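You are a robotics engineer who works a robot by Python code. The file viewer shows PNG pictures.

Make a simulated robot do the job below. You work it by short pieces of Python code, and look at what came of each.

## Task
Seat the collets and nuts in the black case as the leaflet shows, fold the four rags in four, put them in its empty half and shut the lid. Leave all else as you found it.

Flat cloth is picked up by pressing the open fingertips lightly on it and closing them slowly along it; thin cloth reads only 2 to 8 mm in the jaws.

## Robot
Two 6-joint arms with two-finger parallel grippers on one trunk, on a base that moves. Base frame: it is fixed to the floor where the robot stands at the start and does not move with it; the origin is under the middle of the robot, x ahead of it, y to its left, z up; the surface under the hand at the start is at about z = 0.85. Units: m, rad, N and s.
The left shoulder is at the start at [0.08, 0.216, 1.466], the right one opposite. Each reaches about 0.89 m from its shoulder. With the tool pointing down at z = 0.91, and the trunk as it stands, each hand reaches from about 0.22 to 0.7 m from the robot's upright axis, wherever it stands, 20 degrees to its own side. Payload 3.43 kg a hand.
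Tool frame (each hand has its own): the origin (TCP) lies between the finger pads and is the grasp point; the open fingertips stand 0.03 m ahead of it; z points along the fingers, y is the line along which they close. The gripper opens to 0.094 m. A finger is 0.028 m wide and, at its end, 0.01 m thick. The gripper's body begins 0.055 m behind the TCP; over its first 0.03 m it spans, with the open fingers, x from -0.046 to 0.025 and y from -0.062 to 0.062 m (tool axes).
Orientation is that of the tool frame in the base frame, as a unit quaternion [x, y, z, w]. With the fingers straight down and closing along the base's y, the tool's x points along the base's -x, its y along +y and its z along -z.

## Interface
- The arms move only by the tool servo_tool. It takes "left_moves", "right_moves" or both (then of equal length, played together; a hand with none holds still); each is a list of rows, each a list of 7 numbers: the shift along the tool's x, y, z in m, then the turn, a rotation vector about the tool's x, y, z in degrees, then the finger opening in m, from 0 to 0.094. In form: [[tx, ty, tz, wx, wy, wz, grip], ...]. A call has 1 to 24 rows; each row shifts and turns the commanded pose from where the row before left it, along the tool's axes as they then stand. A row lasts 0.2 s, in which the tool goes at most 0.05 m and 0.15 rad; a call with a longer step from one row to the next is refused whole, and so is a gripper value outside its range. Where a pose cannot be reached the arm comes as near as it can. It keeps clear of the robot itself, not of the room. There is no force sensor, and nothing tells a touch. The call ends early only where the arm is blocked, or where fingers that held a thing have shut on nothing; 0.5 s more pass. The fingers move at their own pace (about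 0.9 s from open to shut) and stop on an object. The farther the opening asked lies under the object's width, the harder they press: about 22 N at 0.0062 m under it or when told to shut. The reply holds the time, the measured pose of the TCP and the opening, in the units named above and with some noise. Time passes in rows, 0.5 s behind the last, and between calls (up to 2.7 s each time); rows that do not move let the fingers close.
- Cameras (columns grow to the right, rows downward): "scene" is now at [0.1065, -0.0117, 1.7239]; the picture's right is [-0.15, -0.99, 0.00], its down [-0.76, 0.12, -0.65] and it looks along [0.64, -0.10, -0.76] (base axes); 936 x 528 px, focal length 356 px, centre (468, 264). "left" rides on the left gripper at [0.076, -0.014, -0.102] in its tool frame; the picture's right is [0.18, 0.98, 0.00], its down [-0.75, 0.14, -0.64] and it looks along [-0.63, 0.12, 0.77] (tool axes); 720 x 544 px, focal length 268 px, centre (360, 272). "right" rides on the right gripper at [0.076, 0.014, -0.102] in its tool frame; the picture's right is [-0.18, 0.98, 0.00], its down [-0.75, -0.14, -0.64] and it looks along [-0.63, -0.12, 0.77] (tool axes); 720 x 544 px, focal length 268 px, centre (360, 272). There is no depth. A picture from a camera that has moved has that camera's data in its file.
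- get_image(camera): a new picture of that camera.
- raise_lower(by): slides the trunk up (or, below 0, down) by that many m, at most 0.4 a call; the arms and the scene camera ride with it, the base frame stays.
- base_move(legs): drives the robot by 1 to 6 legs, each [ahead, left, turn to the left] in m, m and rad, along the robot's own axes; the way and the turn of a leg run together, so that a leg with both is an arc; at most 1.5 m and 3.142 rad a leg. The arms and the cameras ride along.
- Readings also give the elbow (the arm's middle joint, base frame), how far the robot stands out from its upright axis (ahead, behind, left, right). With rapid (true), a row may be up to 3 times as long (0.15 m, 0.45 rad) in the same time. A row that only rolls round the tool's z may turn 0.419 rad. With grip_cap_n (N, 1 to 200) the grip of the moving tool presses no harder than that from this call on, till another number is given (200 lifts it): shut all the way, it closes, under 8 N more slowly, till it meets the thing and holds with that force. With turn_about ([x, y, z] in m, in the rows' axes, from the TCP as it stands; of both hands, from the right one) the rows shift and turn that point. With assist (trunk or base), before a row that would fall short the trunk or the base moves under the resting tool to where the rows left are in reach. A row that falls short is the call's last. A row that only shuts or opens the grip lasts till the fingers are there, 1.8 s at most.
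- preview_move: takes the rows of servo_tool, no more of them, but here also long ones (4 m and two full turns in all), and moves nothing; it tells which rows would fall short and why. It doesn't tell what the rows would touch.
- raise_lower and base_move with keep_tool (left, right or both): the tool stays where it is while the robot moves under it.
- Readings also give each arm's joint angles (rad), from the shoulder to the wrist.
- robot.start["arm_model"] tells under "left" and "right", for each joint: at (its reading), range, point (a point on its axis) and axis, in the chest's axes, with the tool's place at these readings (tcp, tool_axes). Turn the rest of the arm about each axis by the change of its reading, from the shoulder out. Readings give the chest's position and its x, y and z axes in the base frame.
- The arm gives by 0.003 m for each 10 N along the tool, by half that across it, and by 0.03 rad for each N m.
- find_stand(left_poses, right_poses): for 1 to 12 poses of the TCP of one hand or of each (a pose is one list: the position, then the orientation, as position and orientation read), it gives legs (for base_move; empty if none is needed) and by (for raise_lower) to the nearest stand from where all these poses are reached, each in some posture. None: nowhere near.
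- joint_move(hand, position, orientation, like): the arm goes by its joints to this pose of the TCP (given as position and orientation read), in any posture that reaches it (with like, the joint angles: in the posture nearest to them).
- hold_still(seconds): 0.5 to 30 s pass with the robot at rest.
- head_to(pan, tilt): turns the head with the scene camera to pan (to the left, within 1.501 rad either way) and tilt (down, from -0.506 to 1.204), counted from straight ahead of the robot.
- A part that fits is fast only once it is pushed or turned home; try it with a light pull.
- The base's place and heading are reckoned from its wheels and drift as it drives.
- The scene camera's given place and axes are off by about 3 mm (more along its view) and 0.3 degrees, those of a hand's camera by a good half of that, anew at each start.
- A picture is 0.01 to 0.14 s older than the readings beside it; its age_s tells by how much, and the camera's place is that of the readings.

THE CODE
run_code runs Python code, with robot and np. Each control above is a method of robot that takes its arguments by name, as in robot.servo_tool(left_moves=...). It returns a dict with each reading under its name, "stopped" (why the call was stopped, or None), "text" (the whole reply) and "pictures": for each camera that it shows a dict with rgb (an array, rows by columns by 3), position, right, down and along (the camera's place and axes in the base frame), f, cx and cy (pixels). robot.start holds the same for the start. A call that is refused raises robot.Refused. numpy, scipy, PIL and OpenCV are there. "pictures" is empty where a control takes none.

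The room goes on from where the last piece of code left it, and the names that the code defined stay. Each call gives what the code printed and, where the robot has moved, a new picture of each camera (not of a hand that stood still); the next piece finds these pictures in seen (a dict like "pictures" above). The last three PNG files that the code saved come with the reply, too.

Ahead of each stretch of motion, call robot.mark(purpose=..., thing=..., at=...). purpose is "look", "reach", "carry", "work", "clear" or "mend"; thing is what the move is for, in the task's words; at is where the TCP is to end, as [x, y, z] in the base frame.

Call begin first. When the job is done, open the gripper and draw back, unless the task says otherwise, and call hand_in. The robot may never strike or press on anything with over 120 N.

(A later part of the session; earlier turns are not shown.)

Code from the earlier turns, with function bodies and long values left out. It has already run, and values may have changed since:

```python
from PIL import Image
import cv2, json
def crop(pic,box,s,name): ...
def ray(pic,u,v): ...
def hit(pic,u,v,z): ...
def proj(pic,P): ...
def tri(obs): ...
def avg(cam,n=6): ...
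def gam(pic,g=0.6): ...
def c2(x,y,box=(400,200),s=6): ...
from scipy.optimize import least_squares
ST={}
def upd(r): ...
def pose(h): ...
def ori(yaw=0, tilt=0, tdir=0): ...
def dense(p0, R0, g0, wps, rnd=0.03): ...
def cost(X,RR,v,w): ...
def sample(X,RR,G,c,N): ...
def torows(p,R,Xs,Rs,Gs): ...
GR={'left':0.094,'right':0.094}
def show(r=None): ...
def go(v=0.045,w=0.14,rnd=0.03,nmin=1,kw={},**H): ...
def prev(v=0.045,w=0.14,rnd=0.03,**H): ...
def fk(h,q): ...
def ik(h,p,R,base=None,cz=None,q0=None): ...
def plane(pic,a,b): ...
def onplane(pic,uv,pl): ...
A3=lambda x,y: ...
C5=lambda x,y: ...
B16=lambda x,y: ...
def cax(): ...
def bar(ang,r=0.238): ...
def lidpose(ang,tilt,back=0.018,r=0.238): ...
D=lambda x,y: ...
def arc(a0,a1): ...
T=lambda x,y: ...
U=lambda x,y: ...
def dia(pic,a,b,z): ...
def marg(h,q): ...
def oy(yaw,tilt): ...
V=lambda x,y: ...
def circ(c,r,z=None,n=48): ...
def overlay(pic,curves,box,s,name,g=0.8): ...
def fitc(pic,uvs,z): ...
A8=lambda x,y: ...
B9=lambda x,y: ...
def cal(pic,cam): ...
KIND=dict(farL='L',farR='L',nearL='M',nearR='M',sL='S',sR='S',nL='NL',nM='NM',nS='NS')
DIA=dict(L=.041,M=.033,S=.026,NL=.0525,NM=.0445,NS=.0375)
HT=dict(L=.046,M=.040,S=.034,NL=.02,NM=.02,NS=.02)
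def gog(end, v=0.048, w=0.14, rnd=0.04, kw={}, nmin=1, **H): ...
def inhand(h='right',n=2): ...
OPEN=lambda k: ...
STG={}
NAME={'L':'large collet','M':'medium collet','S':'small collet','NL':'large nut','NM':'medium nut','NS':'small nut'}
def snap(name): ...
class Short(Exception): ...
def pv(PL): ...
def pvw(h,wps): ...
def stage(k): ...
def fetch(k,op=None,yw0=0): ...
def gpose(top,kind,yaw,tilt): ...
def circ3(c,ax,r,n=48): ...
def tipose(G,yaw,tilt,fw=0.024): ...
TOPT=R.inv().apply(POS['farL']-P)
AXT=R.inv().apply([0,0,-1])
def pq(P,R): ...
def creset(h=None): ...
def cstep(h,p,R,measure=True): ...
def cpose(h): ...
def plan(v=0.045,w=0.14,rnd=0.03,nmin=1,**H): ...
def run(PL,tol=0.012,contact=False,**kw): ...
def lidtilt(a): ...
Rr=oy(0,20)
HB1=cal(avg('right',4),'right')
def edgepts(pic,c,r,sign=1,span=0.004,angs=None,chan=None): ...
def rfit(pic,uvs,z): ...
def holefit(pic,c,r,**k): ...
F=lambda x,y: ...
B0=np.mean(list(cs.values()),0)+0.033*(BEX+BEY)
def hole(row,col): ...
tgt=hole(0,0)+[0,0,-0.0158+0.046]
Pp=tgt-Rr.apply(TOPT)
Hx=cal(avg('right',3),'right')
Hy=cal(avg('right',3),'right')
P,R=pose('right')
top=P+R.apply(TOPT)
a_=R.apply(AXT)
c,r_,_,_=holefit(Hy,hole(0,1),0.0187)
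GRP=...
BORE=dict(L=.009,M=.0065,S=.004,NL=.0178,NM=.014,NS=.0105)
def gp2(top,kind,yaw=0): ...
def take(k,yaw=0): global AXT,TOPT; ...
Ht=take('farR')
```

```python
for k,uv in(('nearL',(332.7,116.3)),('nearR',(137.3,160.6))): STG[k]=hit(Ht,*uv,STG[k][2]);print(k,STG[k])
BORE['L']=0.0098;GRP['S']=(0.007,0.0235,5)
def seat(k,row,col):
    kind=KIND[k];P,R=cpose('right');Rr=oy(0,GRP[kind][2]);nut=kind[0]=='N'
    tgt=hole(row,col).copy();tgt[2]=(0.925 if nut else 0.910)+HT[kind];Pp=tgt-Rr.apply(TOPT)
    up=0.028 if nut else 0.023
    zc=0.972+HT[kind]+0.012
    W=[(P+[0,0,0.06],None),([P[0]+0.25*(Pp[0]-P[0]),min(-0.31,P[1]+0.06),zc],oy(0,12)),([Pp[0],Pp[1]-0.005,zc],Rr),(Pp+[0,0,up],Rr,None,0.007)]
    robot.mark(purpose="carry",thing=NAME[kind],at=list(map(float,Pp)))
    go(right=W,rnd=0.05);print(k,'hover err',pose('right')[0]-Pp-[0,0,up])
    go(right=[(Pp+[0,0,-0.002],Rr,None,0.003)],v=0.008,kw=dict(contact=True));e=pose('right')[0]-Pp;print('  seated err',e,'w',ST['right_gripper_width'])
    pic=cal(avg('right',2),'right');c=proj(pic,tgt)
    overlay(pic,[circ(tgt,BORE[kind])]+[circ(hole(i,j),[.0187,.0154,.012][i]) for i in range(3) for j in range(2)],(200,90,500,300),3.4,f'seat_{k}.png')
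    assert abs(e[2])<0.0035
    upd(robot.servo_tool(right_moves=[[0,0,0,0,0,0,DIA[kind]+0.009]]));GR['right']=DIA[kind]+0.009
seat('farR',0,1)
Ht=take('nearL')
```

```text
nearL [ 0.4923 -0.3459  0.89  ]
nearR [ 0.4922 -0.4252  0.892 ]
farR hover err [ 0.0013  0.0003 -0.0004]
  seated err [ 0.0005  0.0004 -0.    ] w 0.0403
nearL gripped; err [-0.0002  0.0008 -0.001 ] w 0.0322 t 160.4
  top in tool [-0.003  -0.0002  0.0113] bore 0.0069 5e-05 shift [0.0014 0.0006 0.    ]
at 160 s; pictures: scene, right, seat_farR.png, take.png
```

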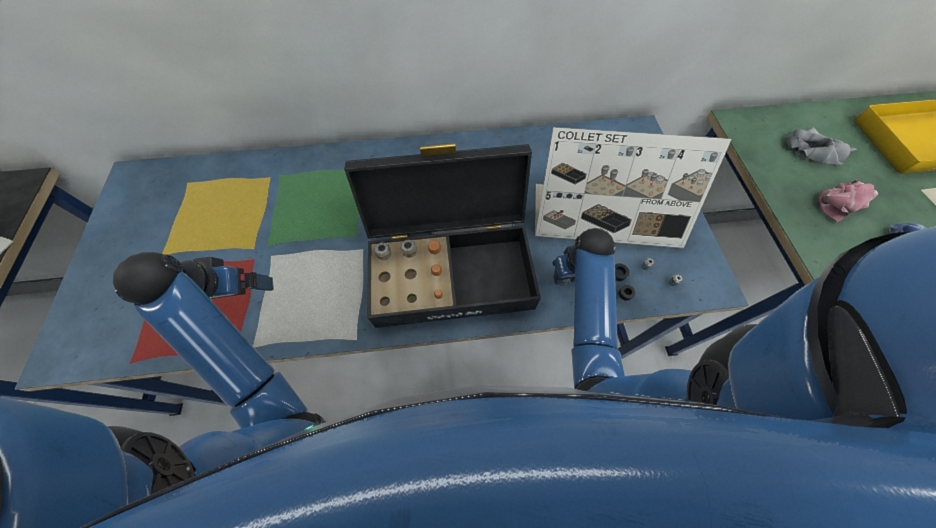

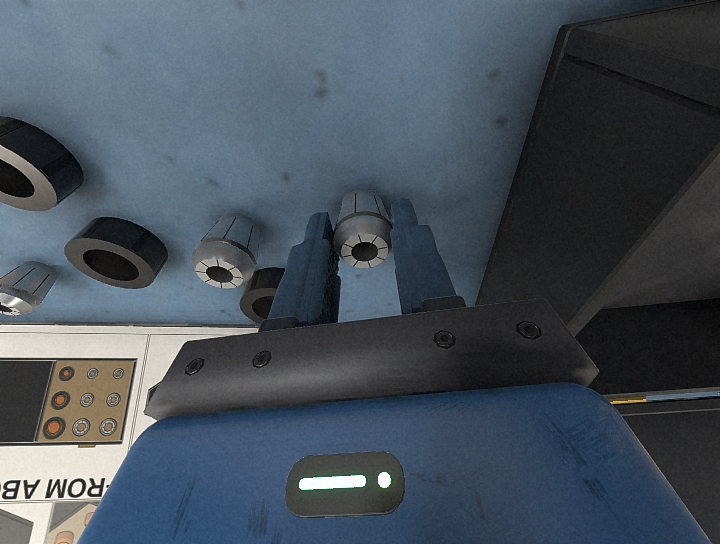

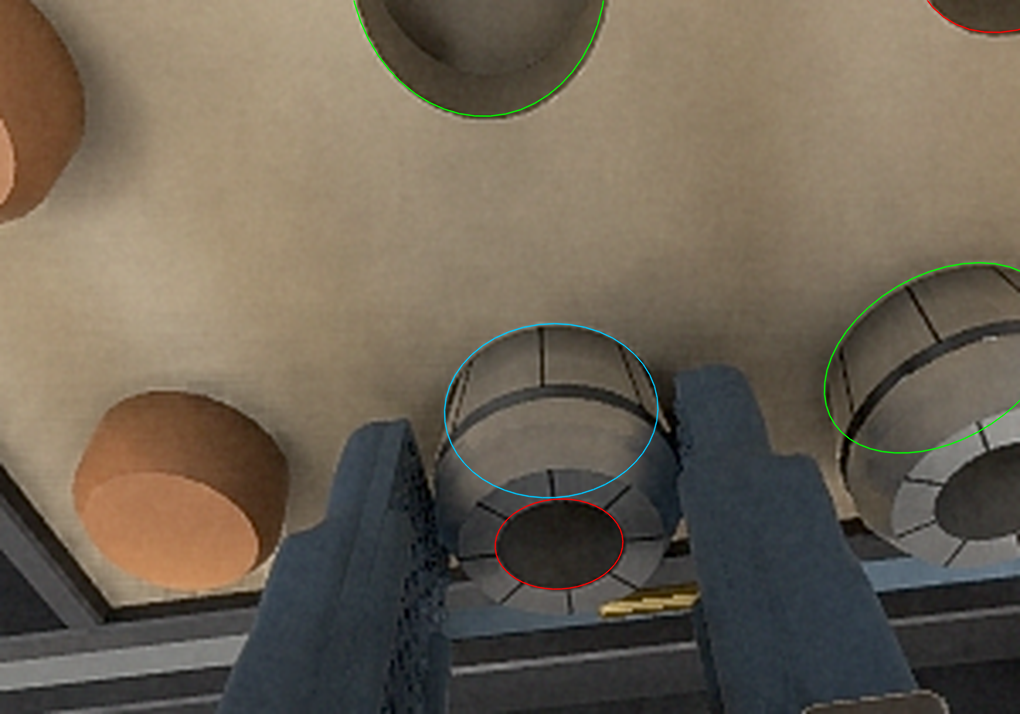

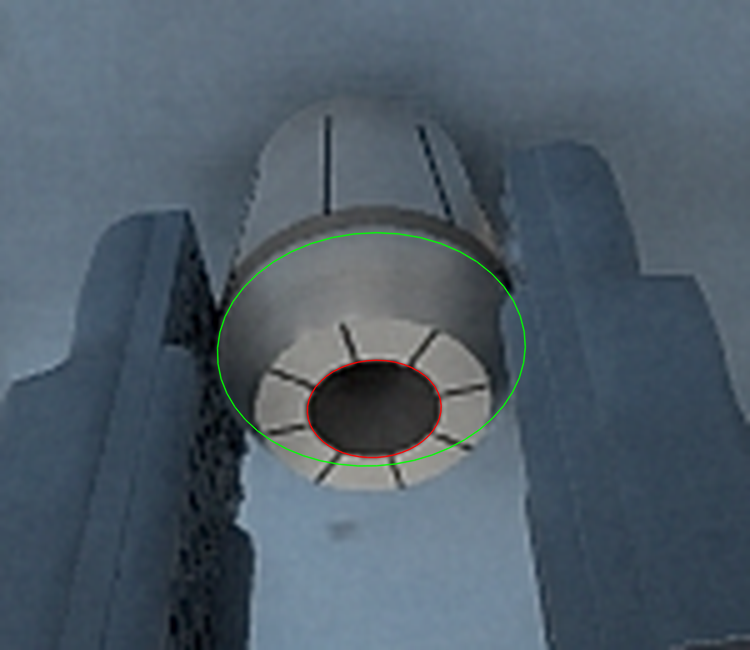

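```python
BORE['M']=0.0069
Pm,Rm=pose('right');c0=hit(Ht,364.8,251.6,0.892);c,r_,res=rfit(Ht,edgepts(Ht,c0,0.0069,span=0.003),0.892);TOPT=Rm.inv().apply(c-Pm);print(TOPT);TOPT[1]=0
seat('nearL',1,0)
Ht=take('nearR')
seat('nearR',1,1)
```

```text
[-0.0014  0.0001  0.0091]
nearL hover err [0.0001 0.0004 0.0006]
  seated err [ 0.0002  0.0004 -0.    ] w 0.0322
nearR gripped; err [0.0001 0.0006 0.0003] w 0.0319 t 170.8
  top in tool [-0.0011  0.      0.0124] bore 0.0068 8e-05 shift [0.0001 0.0006 0.    ]
nearR hover err [ 0.0001 -0.0006 -0.0003]
  seated err [ 0.0002 -0.0002 -0.0001] w 0.0319
at 177 s; pictures: scene, right, seat_nearL.png, take.png, seat_nearR.png
```

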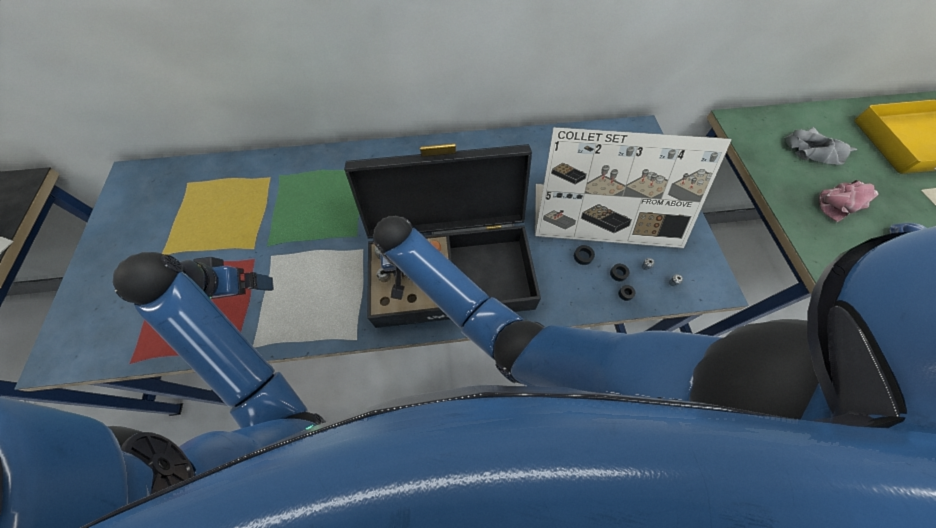

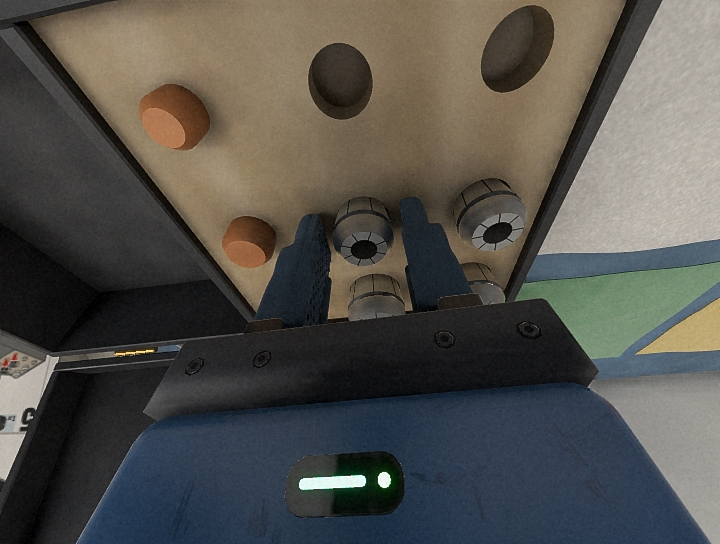

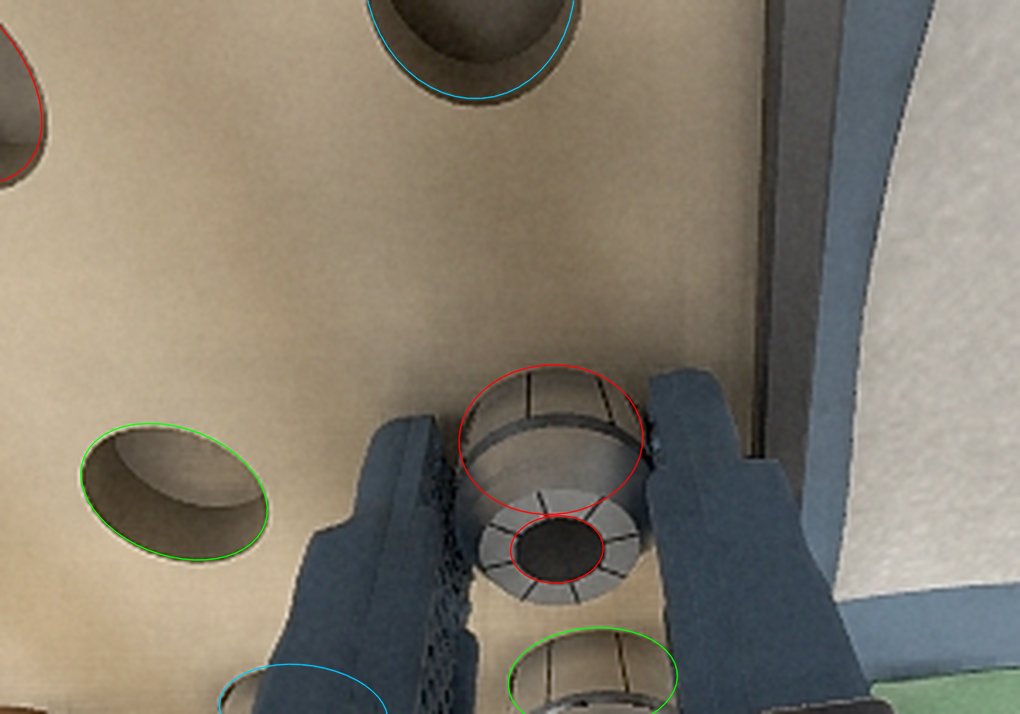

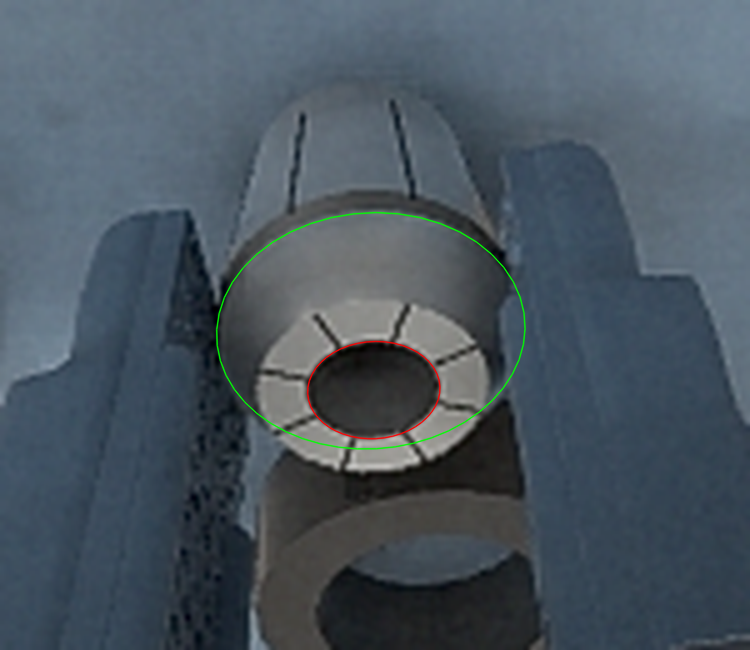

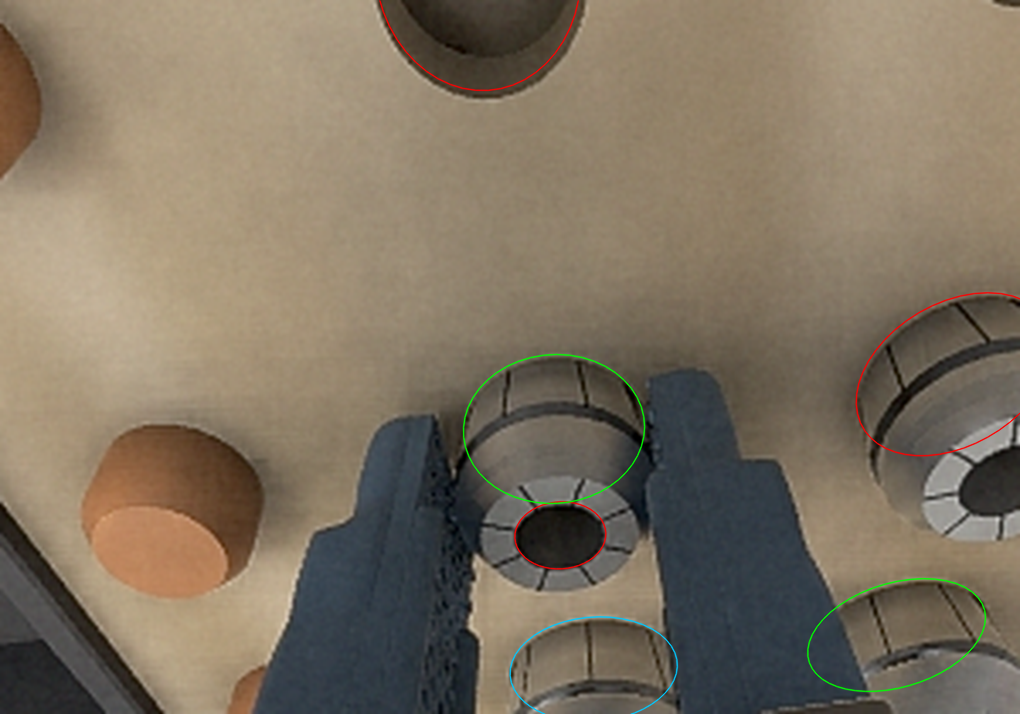

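```python
Hb=cal(avg('right',3),'right')
for j in(0,1):
    c,r_,res,_=holefit(Hb,hole(2,j),0.0128);print(j,c-hole(2,j),2*r_)
overlay(Hb,[circ(hole(i,2),r_,z) for i,rb,rt in((2,.0105,.007),(1,.0135,.0105)) for r_,z in((rb,0.9245),(rt,0.942))],(120,70,300,290),5,'pegs.png')
BORE['S']=0.0045
Ht=take('sR',yaw=-10)
seat('sR',2,0)
Ht=take('sL',yaw=-25)
```

```text
0 [0.0006 0.0006 0.    ] 0.02520658495196231
1 [0.0006 0.0001 0.    ] 0.025191818301599583
sR gripped; err [0.0001 0.0001 0.0002] w 0.0248 t 181.7
  top in tool [-0.0041 -0.0001  0.017 ] bore 0.0047 0.00016 shift [ 0.0036 -0.0005  0.    ]
sR hover err [ 0.0008 -0.0009 -0.0003]
  seated err [-0.      0.0001 -0.0002] w 0.025
sL gripped; err [ 0.0001  0.0002 -0.0001] w 0.0247 t 193.9
  top in tool [-0.0006 -0.0001  0.0164] bore 0.0048 6e-05 shift [0.0001 0.0001 0.    ]
at 194 s; pictures: scene, right, pegs.png, seat_sR.png, take.png
```

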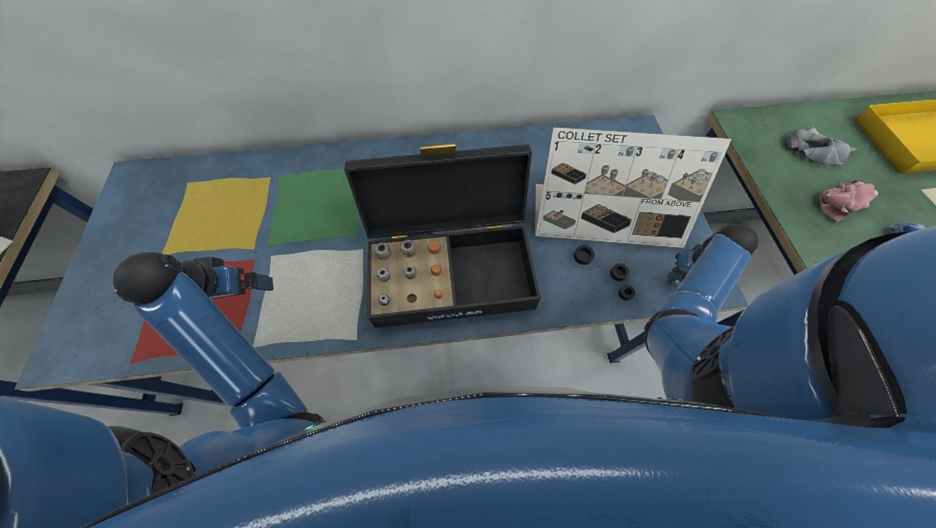

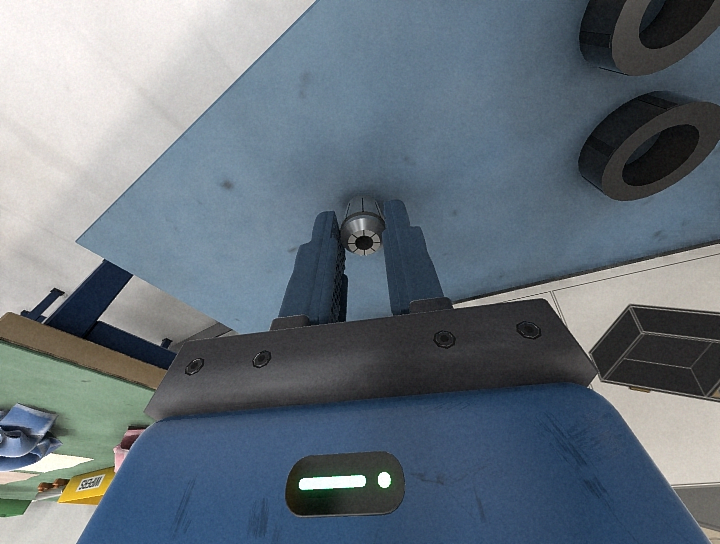

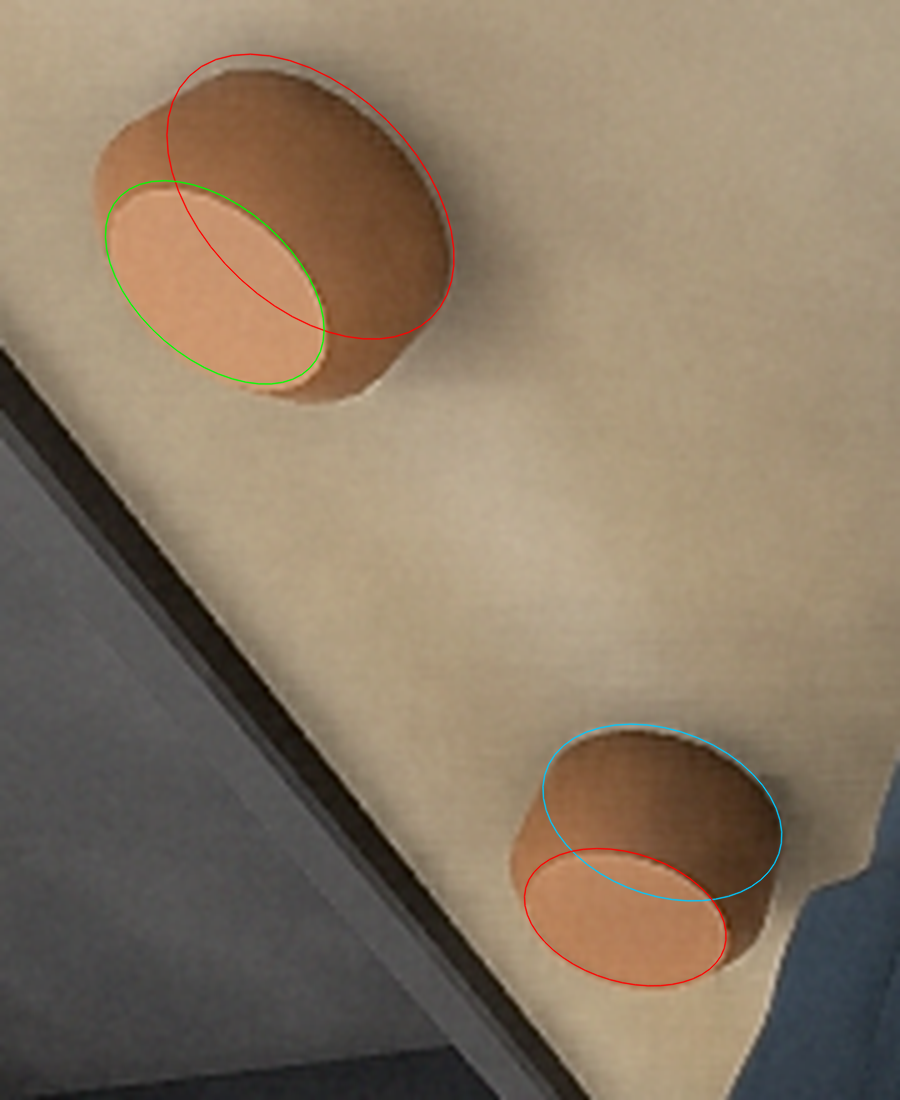

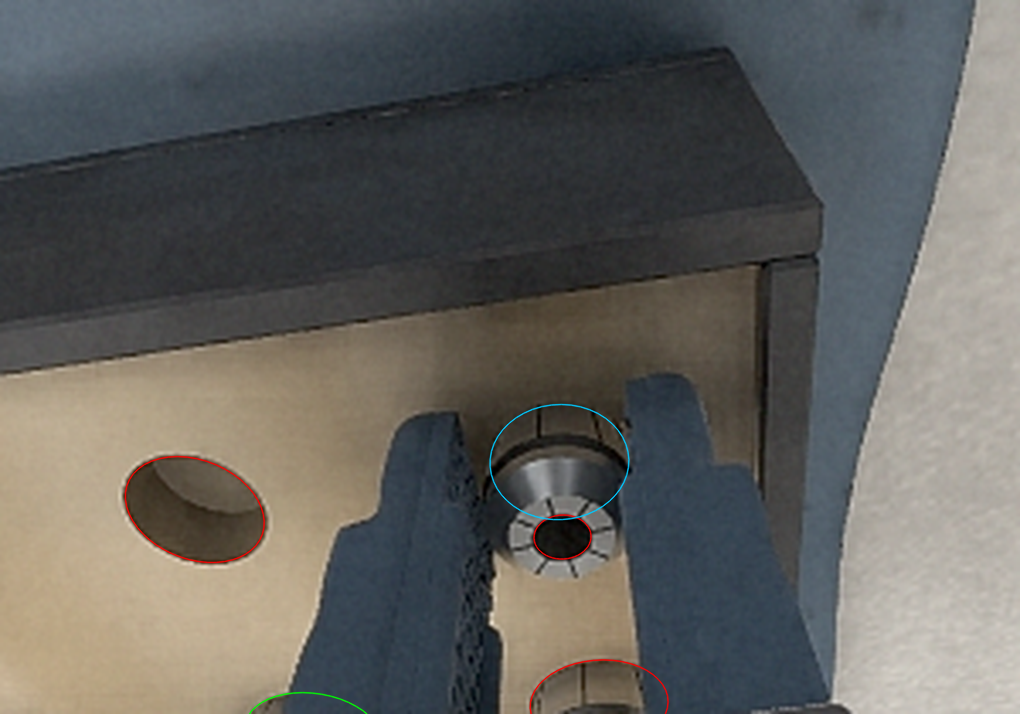

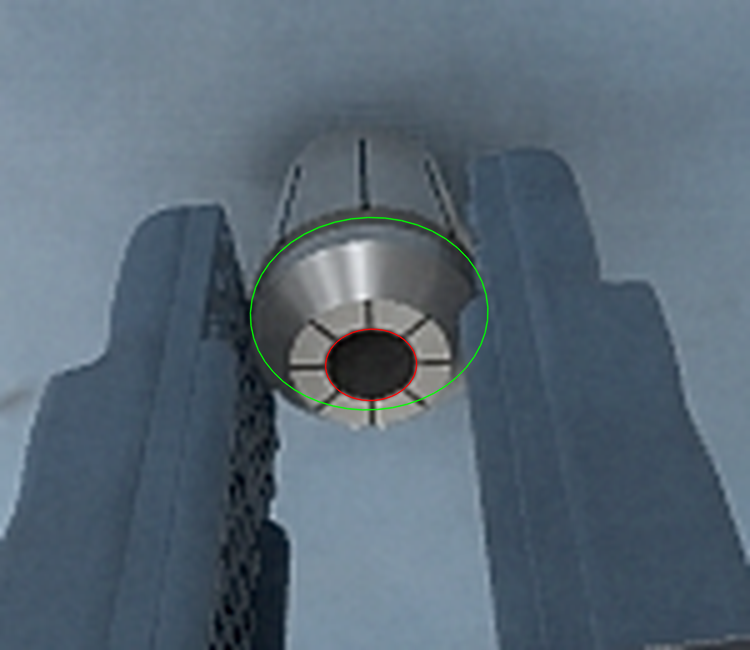

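```python
B0=B0+[0.0004,0,0]
seat('sL',2,1)
Ht=take('nL')
```

```text
sL hover err [ 0.0001 -0.0002 -0.0003]
  seated err [ 0.0001  0.0005 -0.    ] w 0.0247
nL gripped; err [-0.0002  0.0005  0.0013] w 0.052 t 205.2
  top in tool [-0.0034 -0.0001  0.0216] bore 0.0178 9e-05 shift [0.0027 0.0003 0.    ]
at 205 s; pictures: scene, right, seat_sL.png, take.png
```

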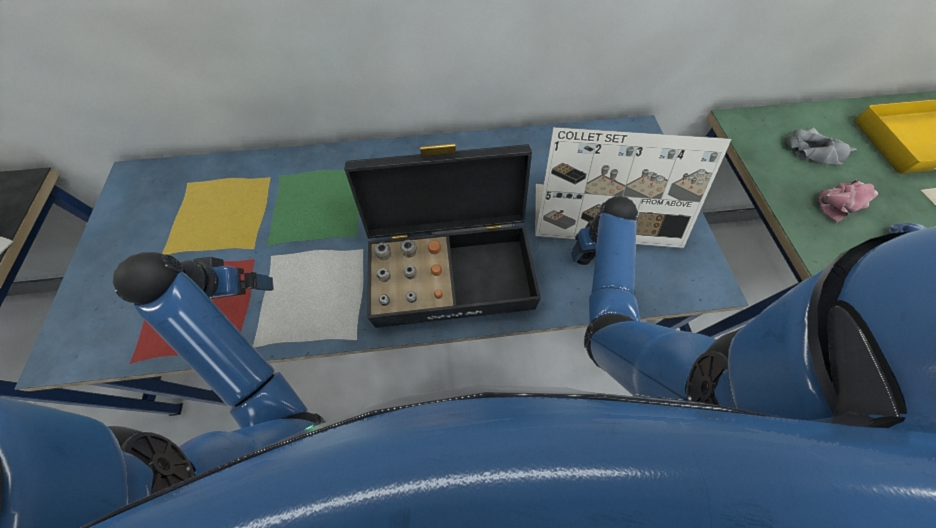

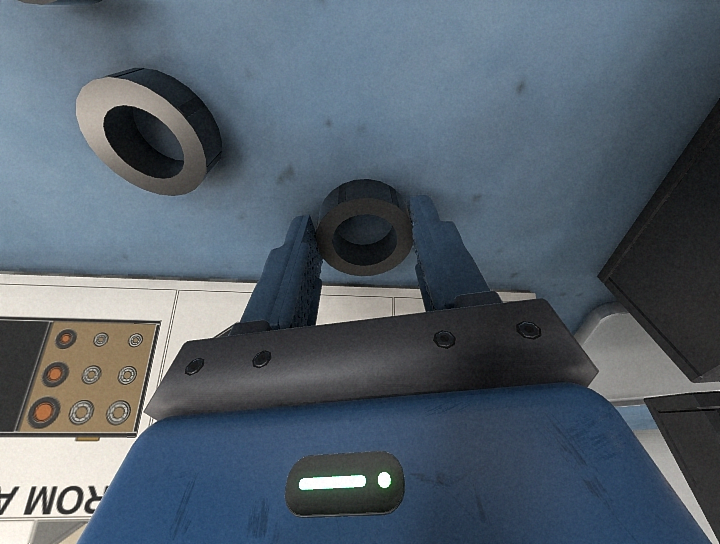

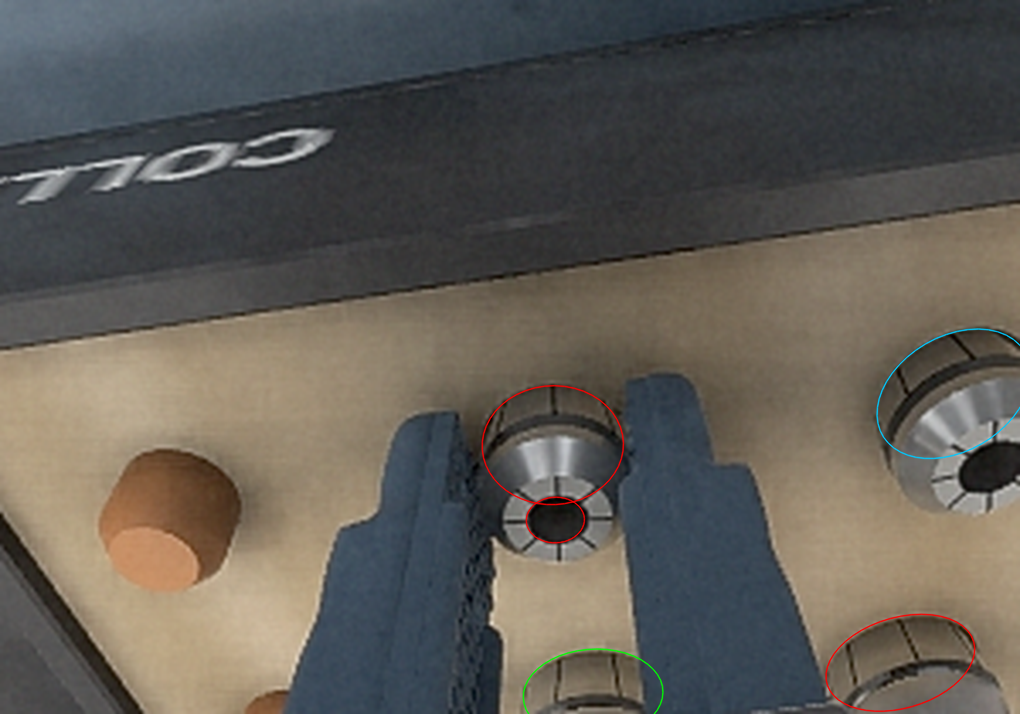

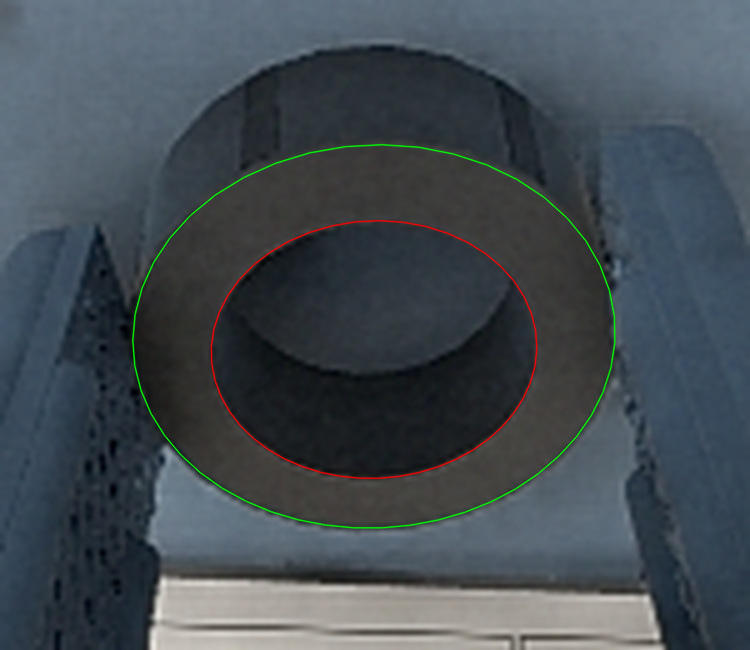

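```python
c0=hit(Ht,143,140,0.872);c,r_,res,_=holefit(Ht,c0,0.014);print('nM',c,r_,res);BORE['NM']=float(r_);STG['nM']=c
seat('nL',0,2)
Ht=take('nM')
```

```text
nM [ 0.4907 -0.5042  0.872 ] 0.014225610993539922 4.0223587817966866e-05
nL hover err [-0.0003 -0.0002  0.0001]
  seated err [-0.      0.0003  0.0009] w 0.052
nM gripped; err [-0.0002  0.0005 -0.0003] w 0.0448 t 215.5
  top in tool [-0.0004 -0.0001  0.0197] bore 0.0142 7e-05 shift [-0.0004  0.0003  0.    ]
at 216 s; pictures: scene, right, seat_nL.png, take.png
```

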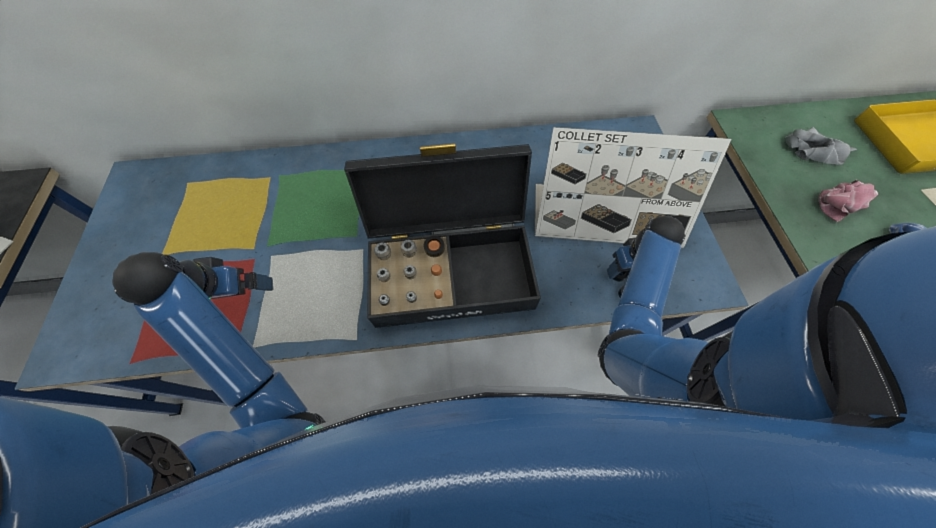

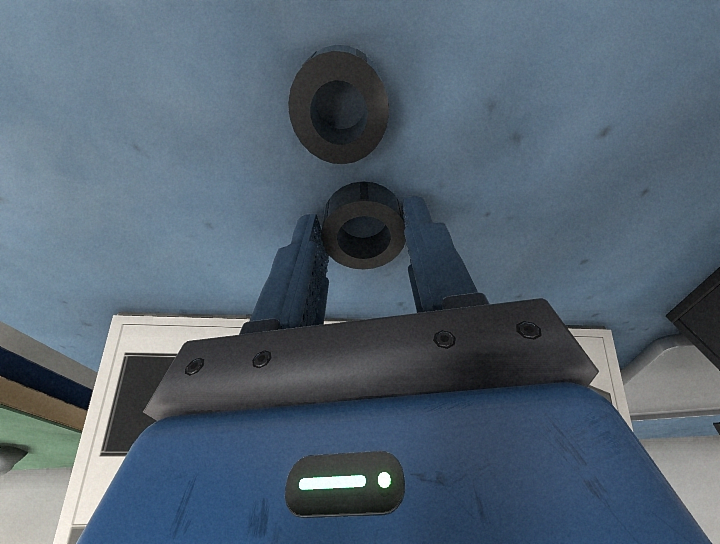

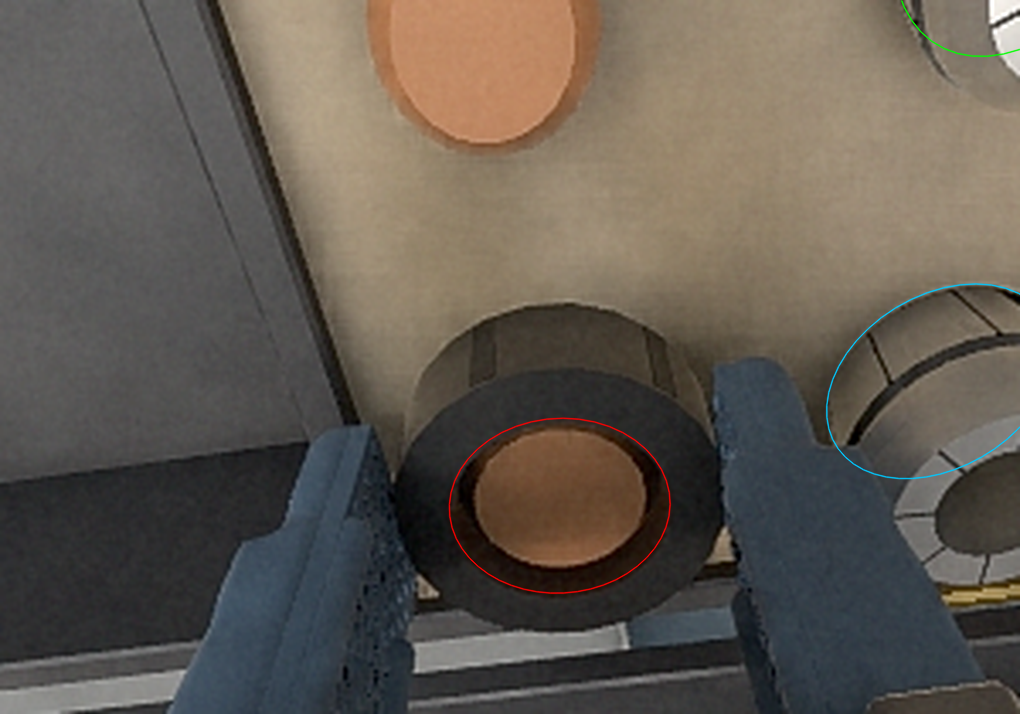

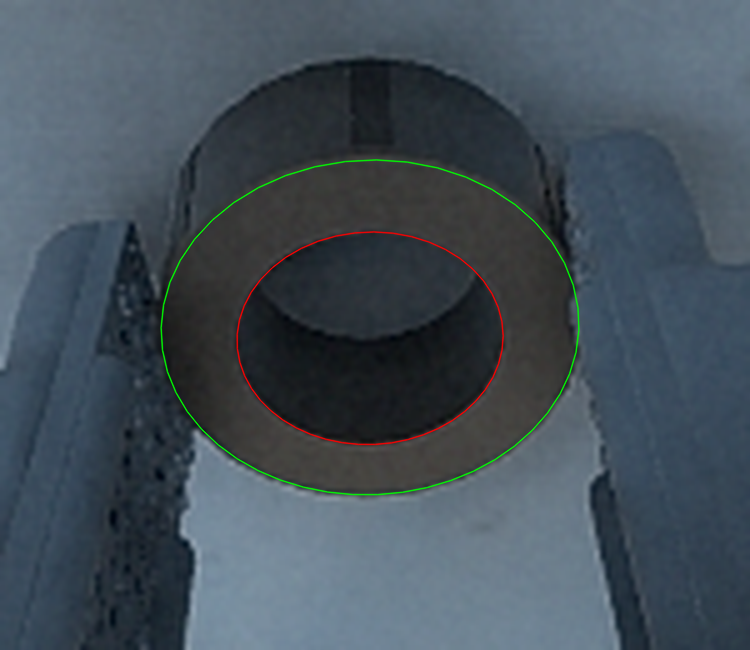

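```python
c0=hit(Ht,338,110,0.872);c,r_,res,_=holefit(Ht,c0,0.0107);print('nS',c,r_,res)
if res<0.0003 and 0.009<r_<0.012: BORE['NS']=float(r_);STG['nS']=c
seat('nM',1,2)
Ht=take('nS')
seat('nS',2,2)
```

```text
nS [ 0.4303 -0.5031  0.872 ] 0.010741201212434203 0.00013000108617113731
nM hover err [-0.0004 -0.0001 -0.0002]
  seated err [0.0005 0.0005 0.001 ] w 0.0448
nS gripped; err [ 0.0003  0.0004 -0.0001] w 0.0371 t 225.7
  top in tool [ 0.0002 -0.0001  0.0199] bore 0.0107 8e-05 shift [-0.0005  0.0004  0.    ]
nS hover err [-0.0004  0.0006  0.    ]
  seated err [0.0003 0.0001 0.0009] w 0.0371
at 231 s; pictures: scene, right, seat_nM.png, take.png, seat_nS.png
```

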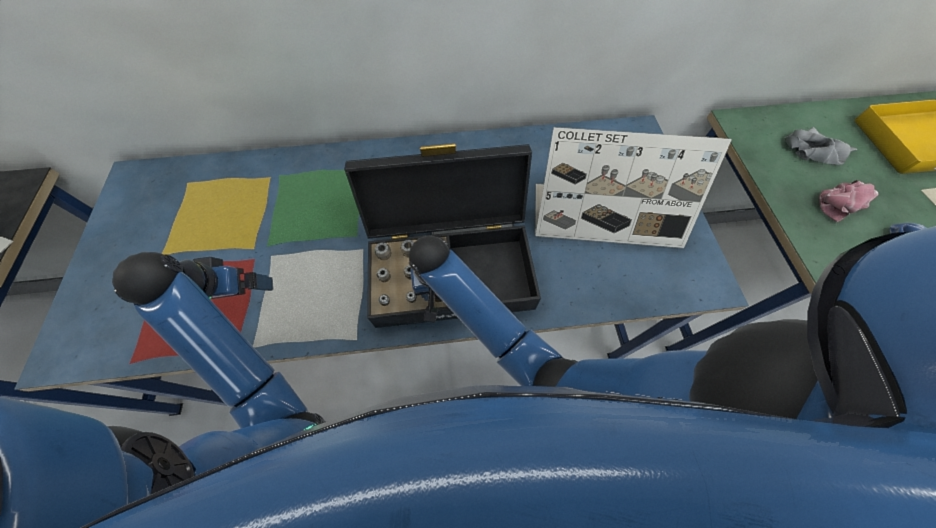

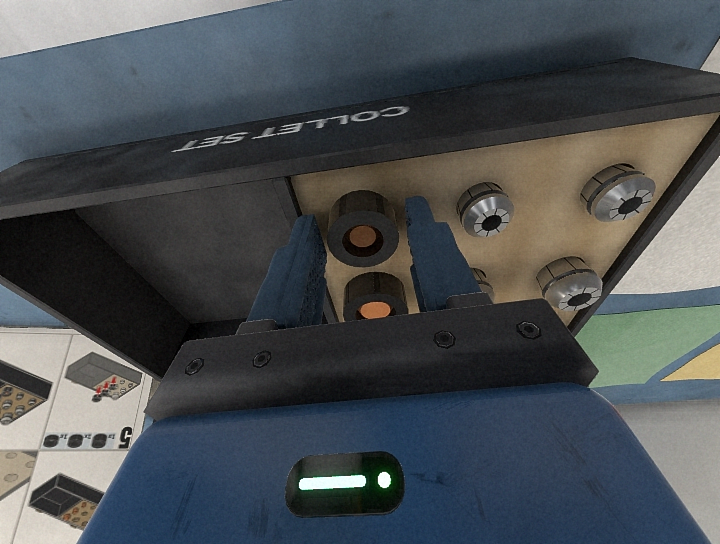

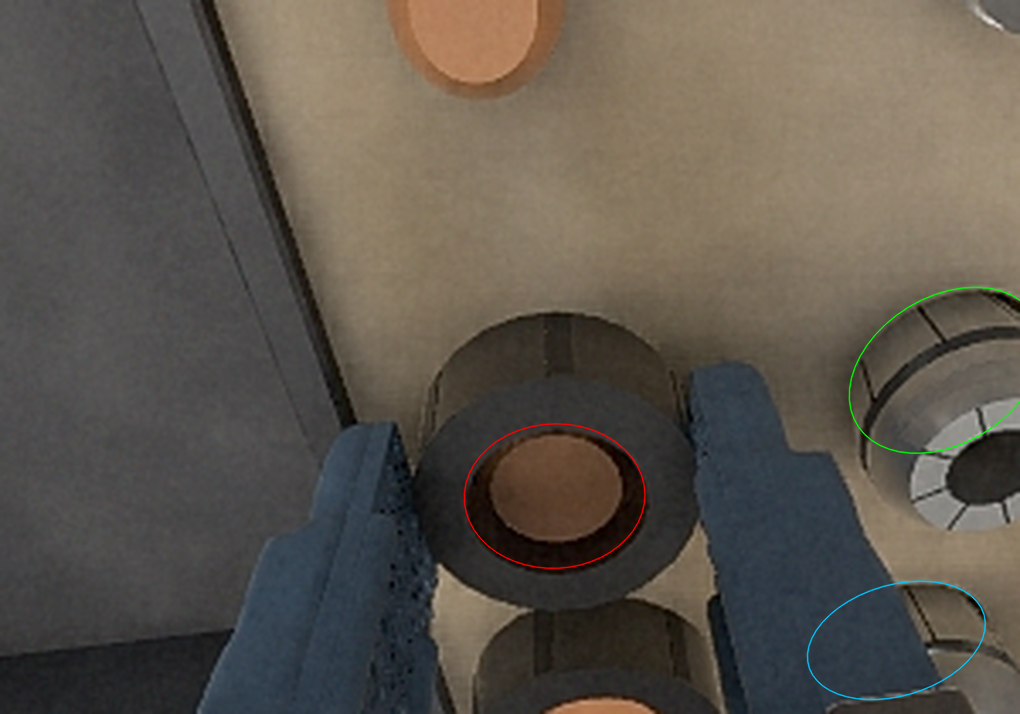

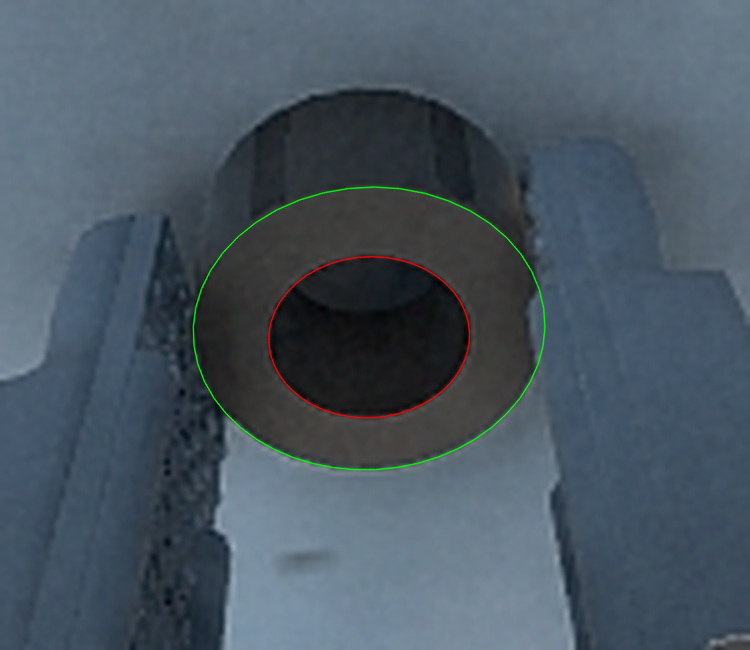

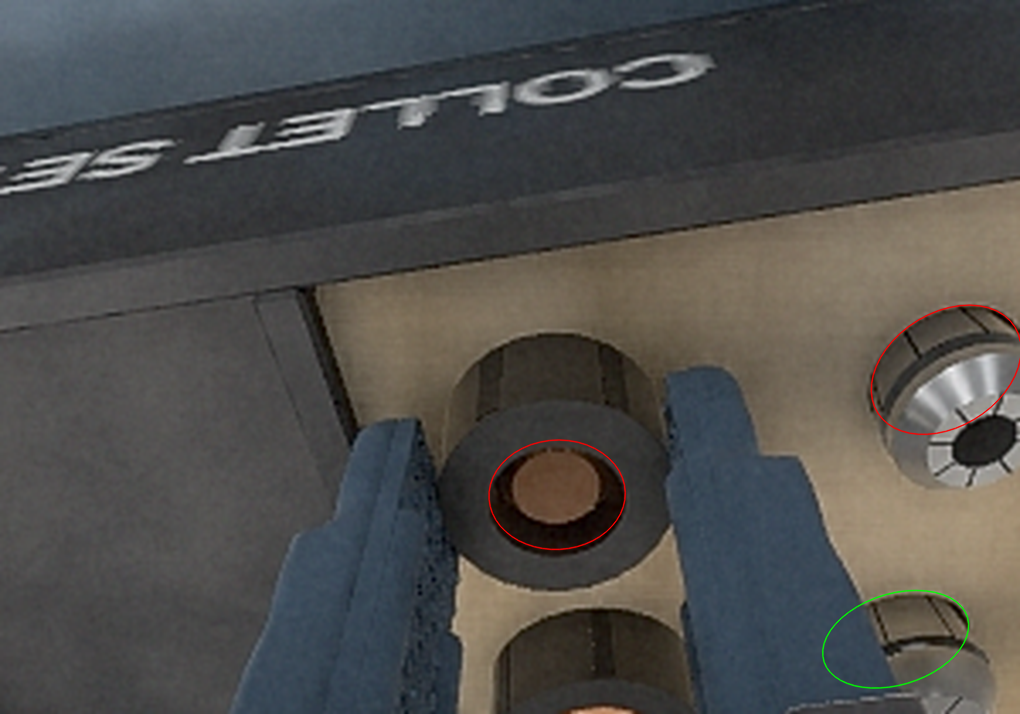

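```python
S8=avg('scene',8)
def topview(pic,x0,x1,y0,y1,res=0.001,z=0.853):
    xs=np.arange(x1,x0,-res);ys=np.arange(y1,y0,-res);Y,X=np.meshgrid(ys,xs)
    uv=proj(pic,np.stack([X,Y,np.full_like(X,z)],-1)).astype(np.float32)-0.5
    return cv2.remap(pic['rgb'],uv[...,0],uv[...,1],cv2.INTER_CUBIC)
def gridded(im,x1,y1,res,step=0.05):
    im=(255*(im/255.)**0.75).astype(np.uint8).copy();h,w=im.shape[:2]
    for x in np.arange(np.floor(x1/step)*step,x1-h*res,-step):
        r_=int(round((x1-x)/res));cv2.putText(im,f'{x:.2f}',(2,r_+4),0,0.45,(255,255,255),1)
        for y in np.arange(np.floor(y1/step)*step,y1-w*res,-step): cv2.circle(im,(int(round((y1-y)/res)),r_),1,(0,0,0),-1)
    for y in np.arange(np.floor(y1/step)*step,y1-w*res,-step): cv2.putText(im,f'{y:.2f}',(int(round((y1-y)/res))-16,12),0,0.45,(255,255,255),1)
    return im
def tv(pic,x0,x1,y0,y1,name,res=0.0007,z=0.853): Image.fromarray(gridded(topview(pic,x0,x1,y0,y1,res,z),x1,y1,res)).save(name)
tv(S8,0.36,1.06,0.1,0.82,'a.png')
tv(cal(avg('left',4),'left'),0.36,1.06,0.1,0.82,'b.png')
overlay(S8,[hole(i,j)+[0,0,(0.0315,0.0255,0.0195)[i]] for i in range(3) for j in range(2)],(360,230,450,320),10,'c.png')
for n in('L1','M0','M1'):
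    i,j={'L1':(0,1),'M0':(1,0),'M1':(1,1)}[n];r0=[.0187,.0154][i]
    print(n,tri([(q_,proj(q_,holefit(q_,hole(i,j),r0)[0])) for q_ in(HB1,Hx,Hy)])[0])
```

```text
L1 [0.6097 0.0509 0.9248]
M0 [0.5462 0.1196 0.9254]
M1 [0.544  0.0531 0.924 ]
at 231 s; pictures: a.png, b.png, c.png
```

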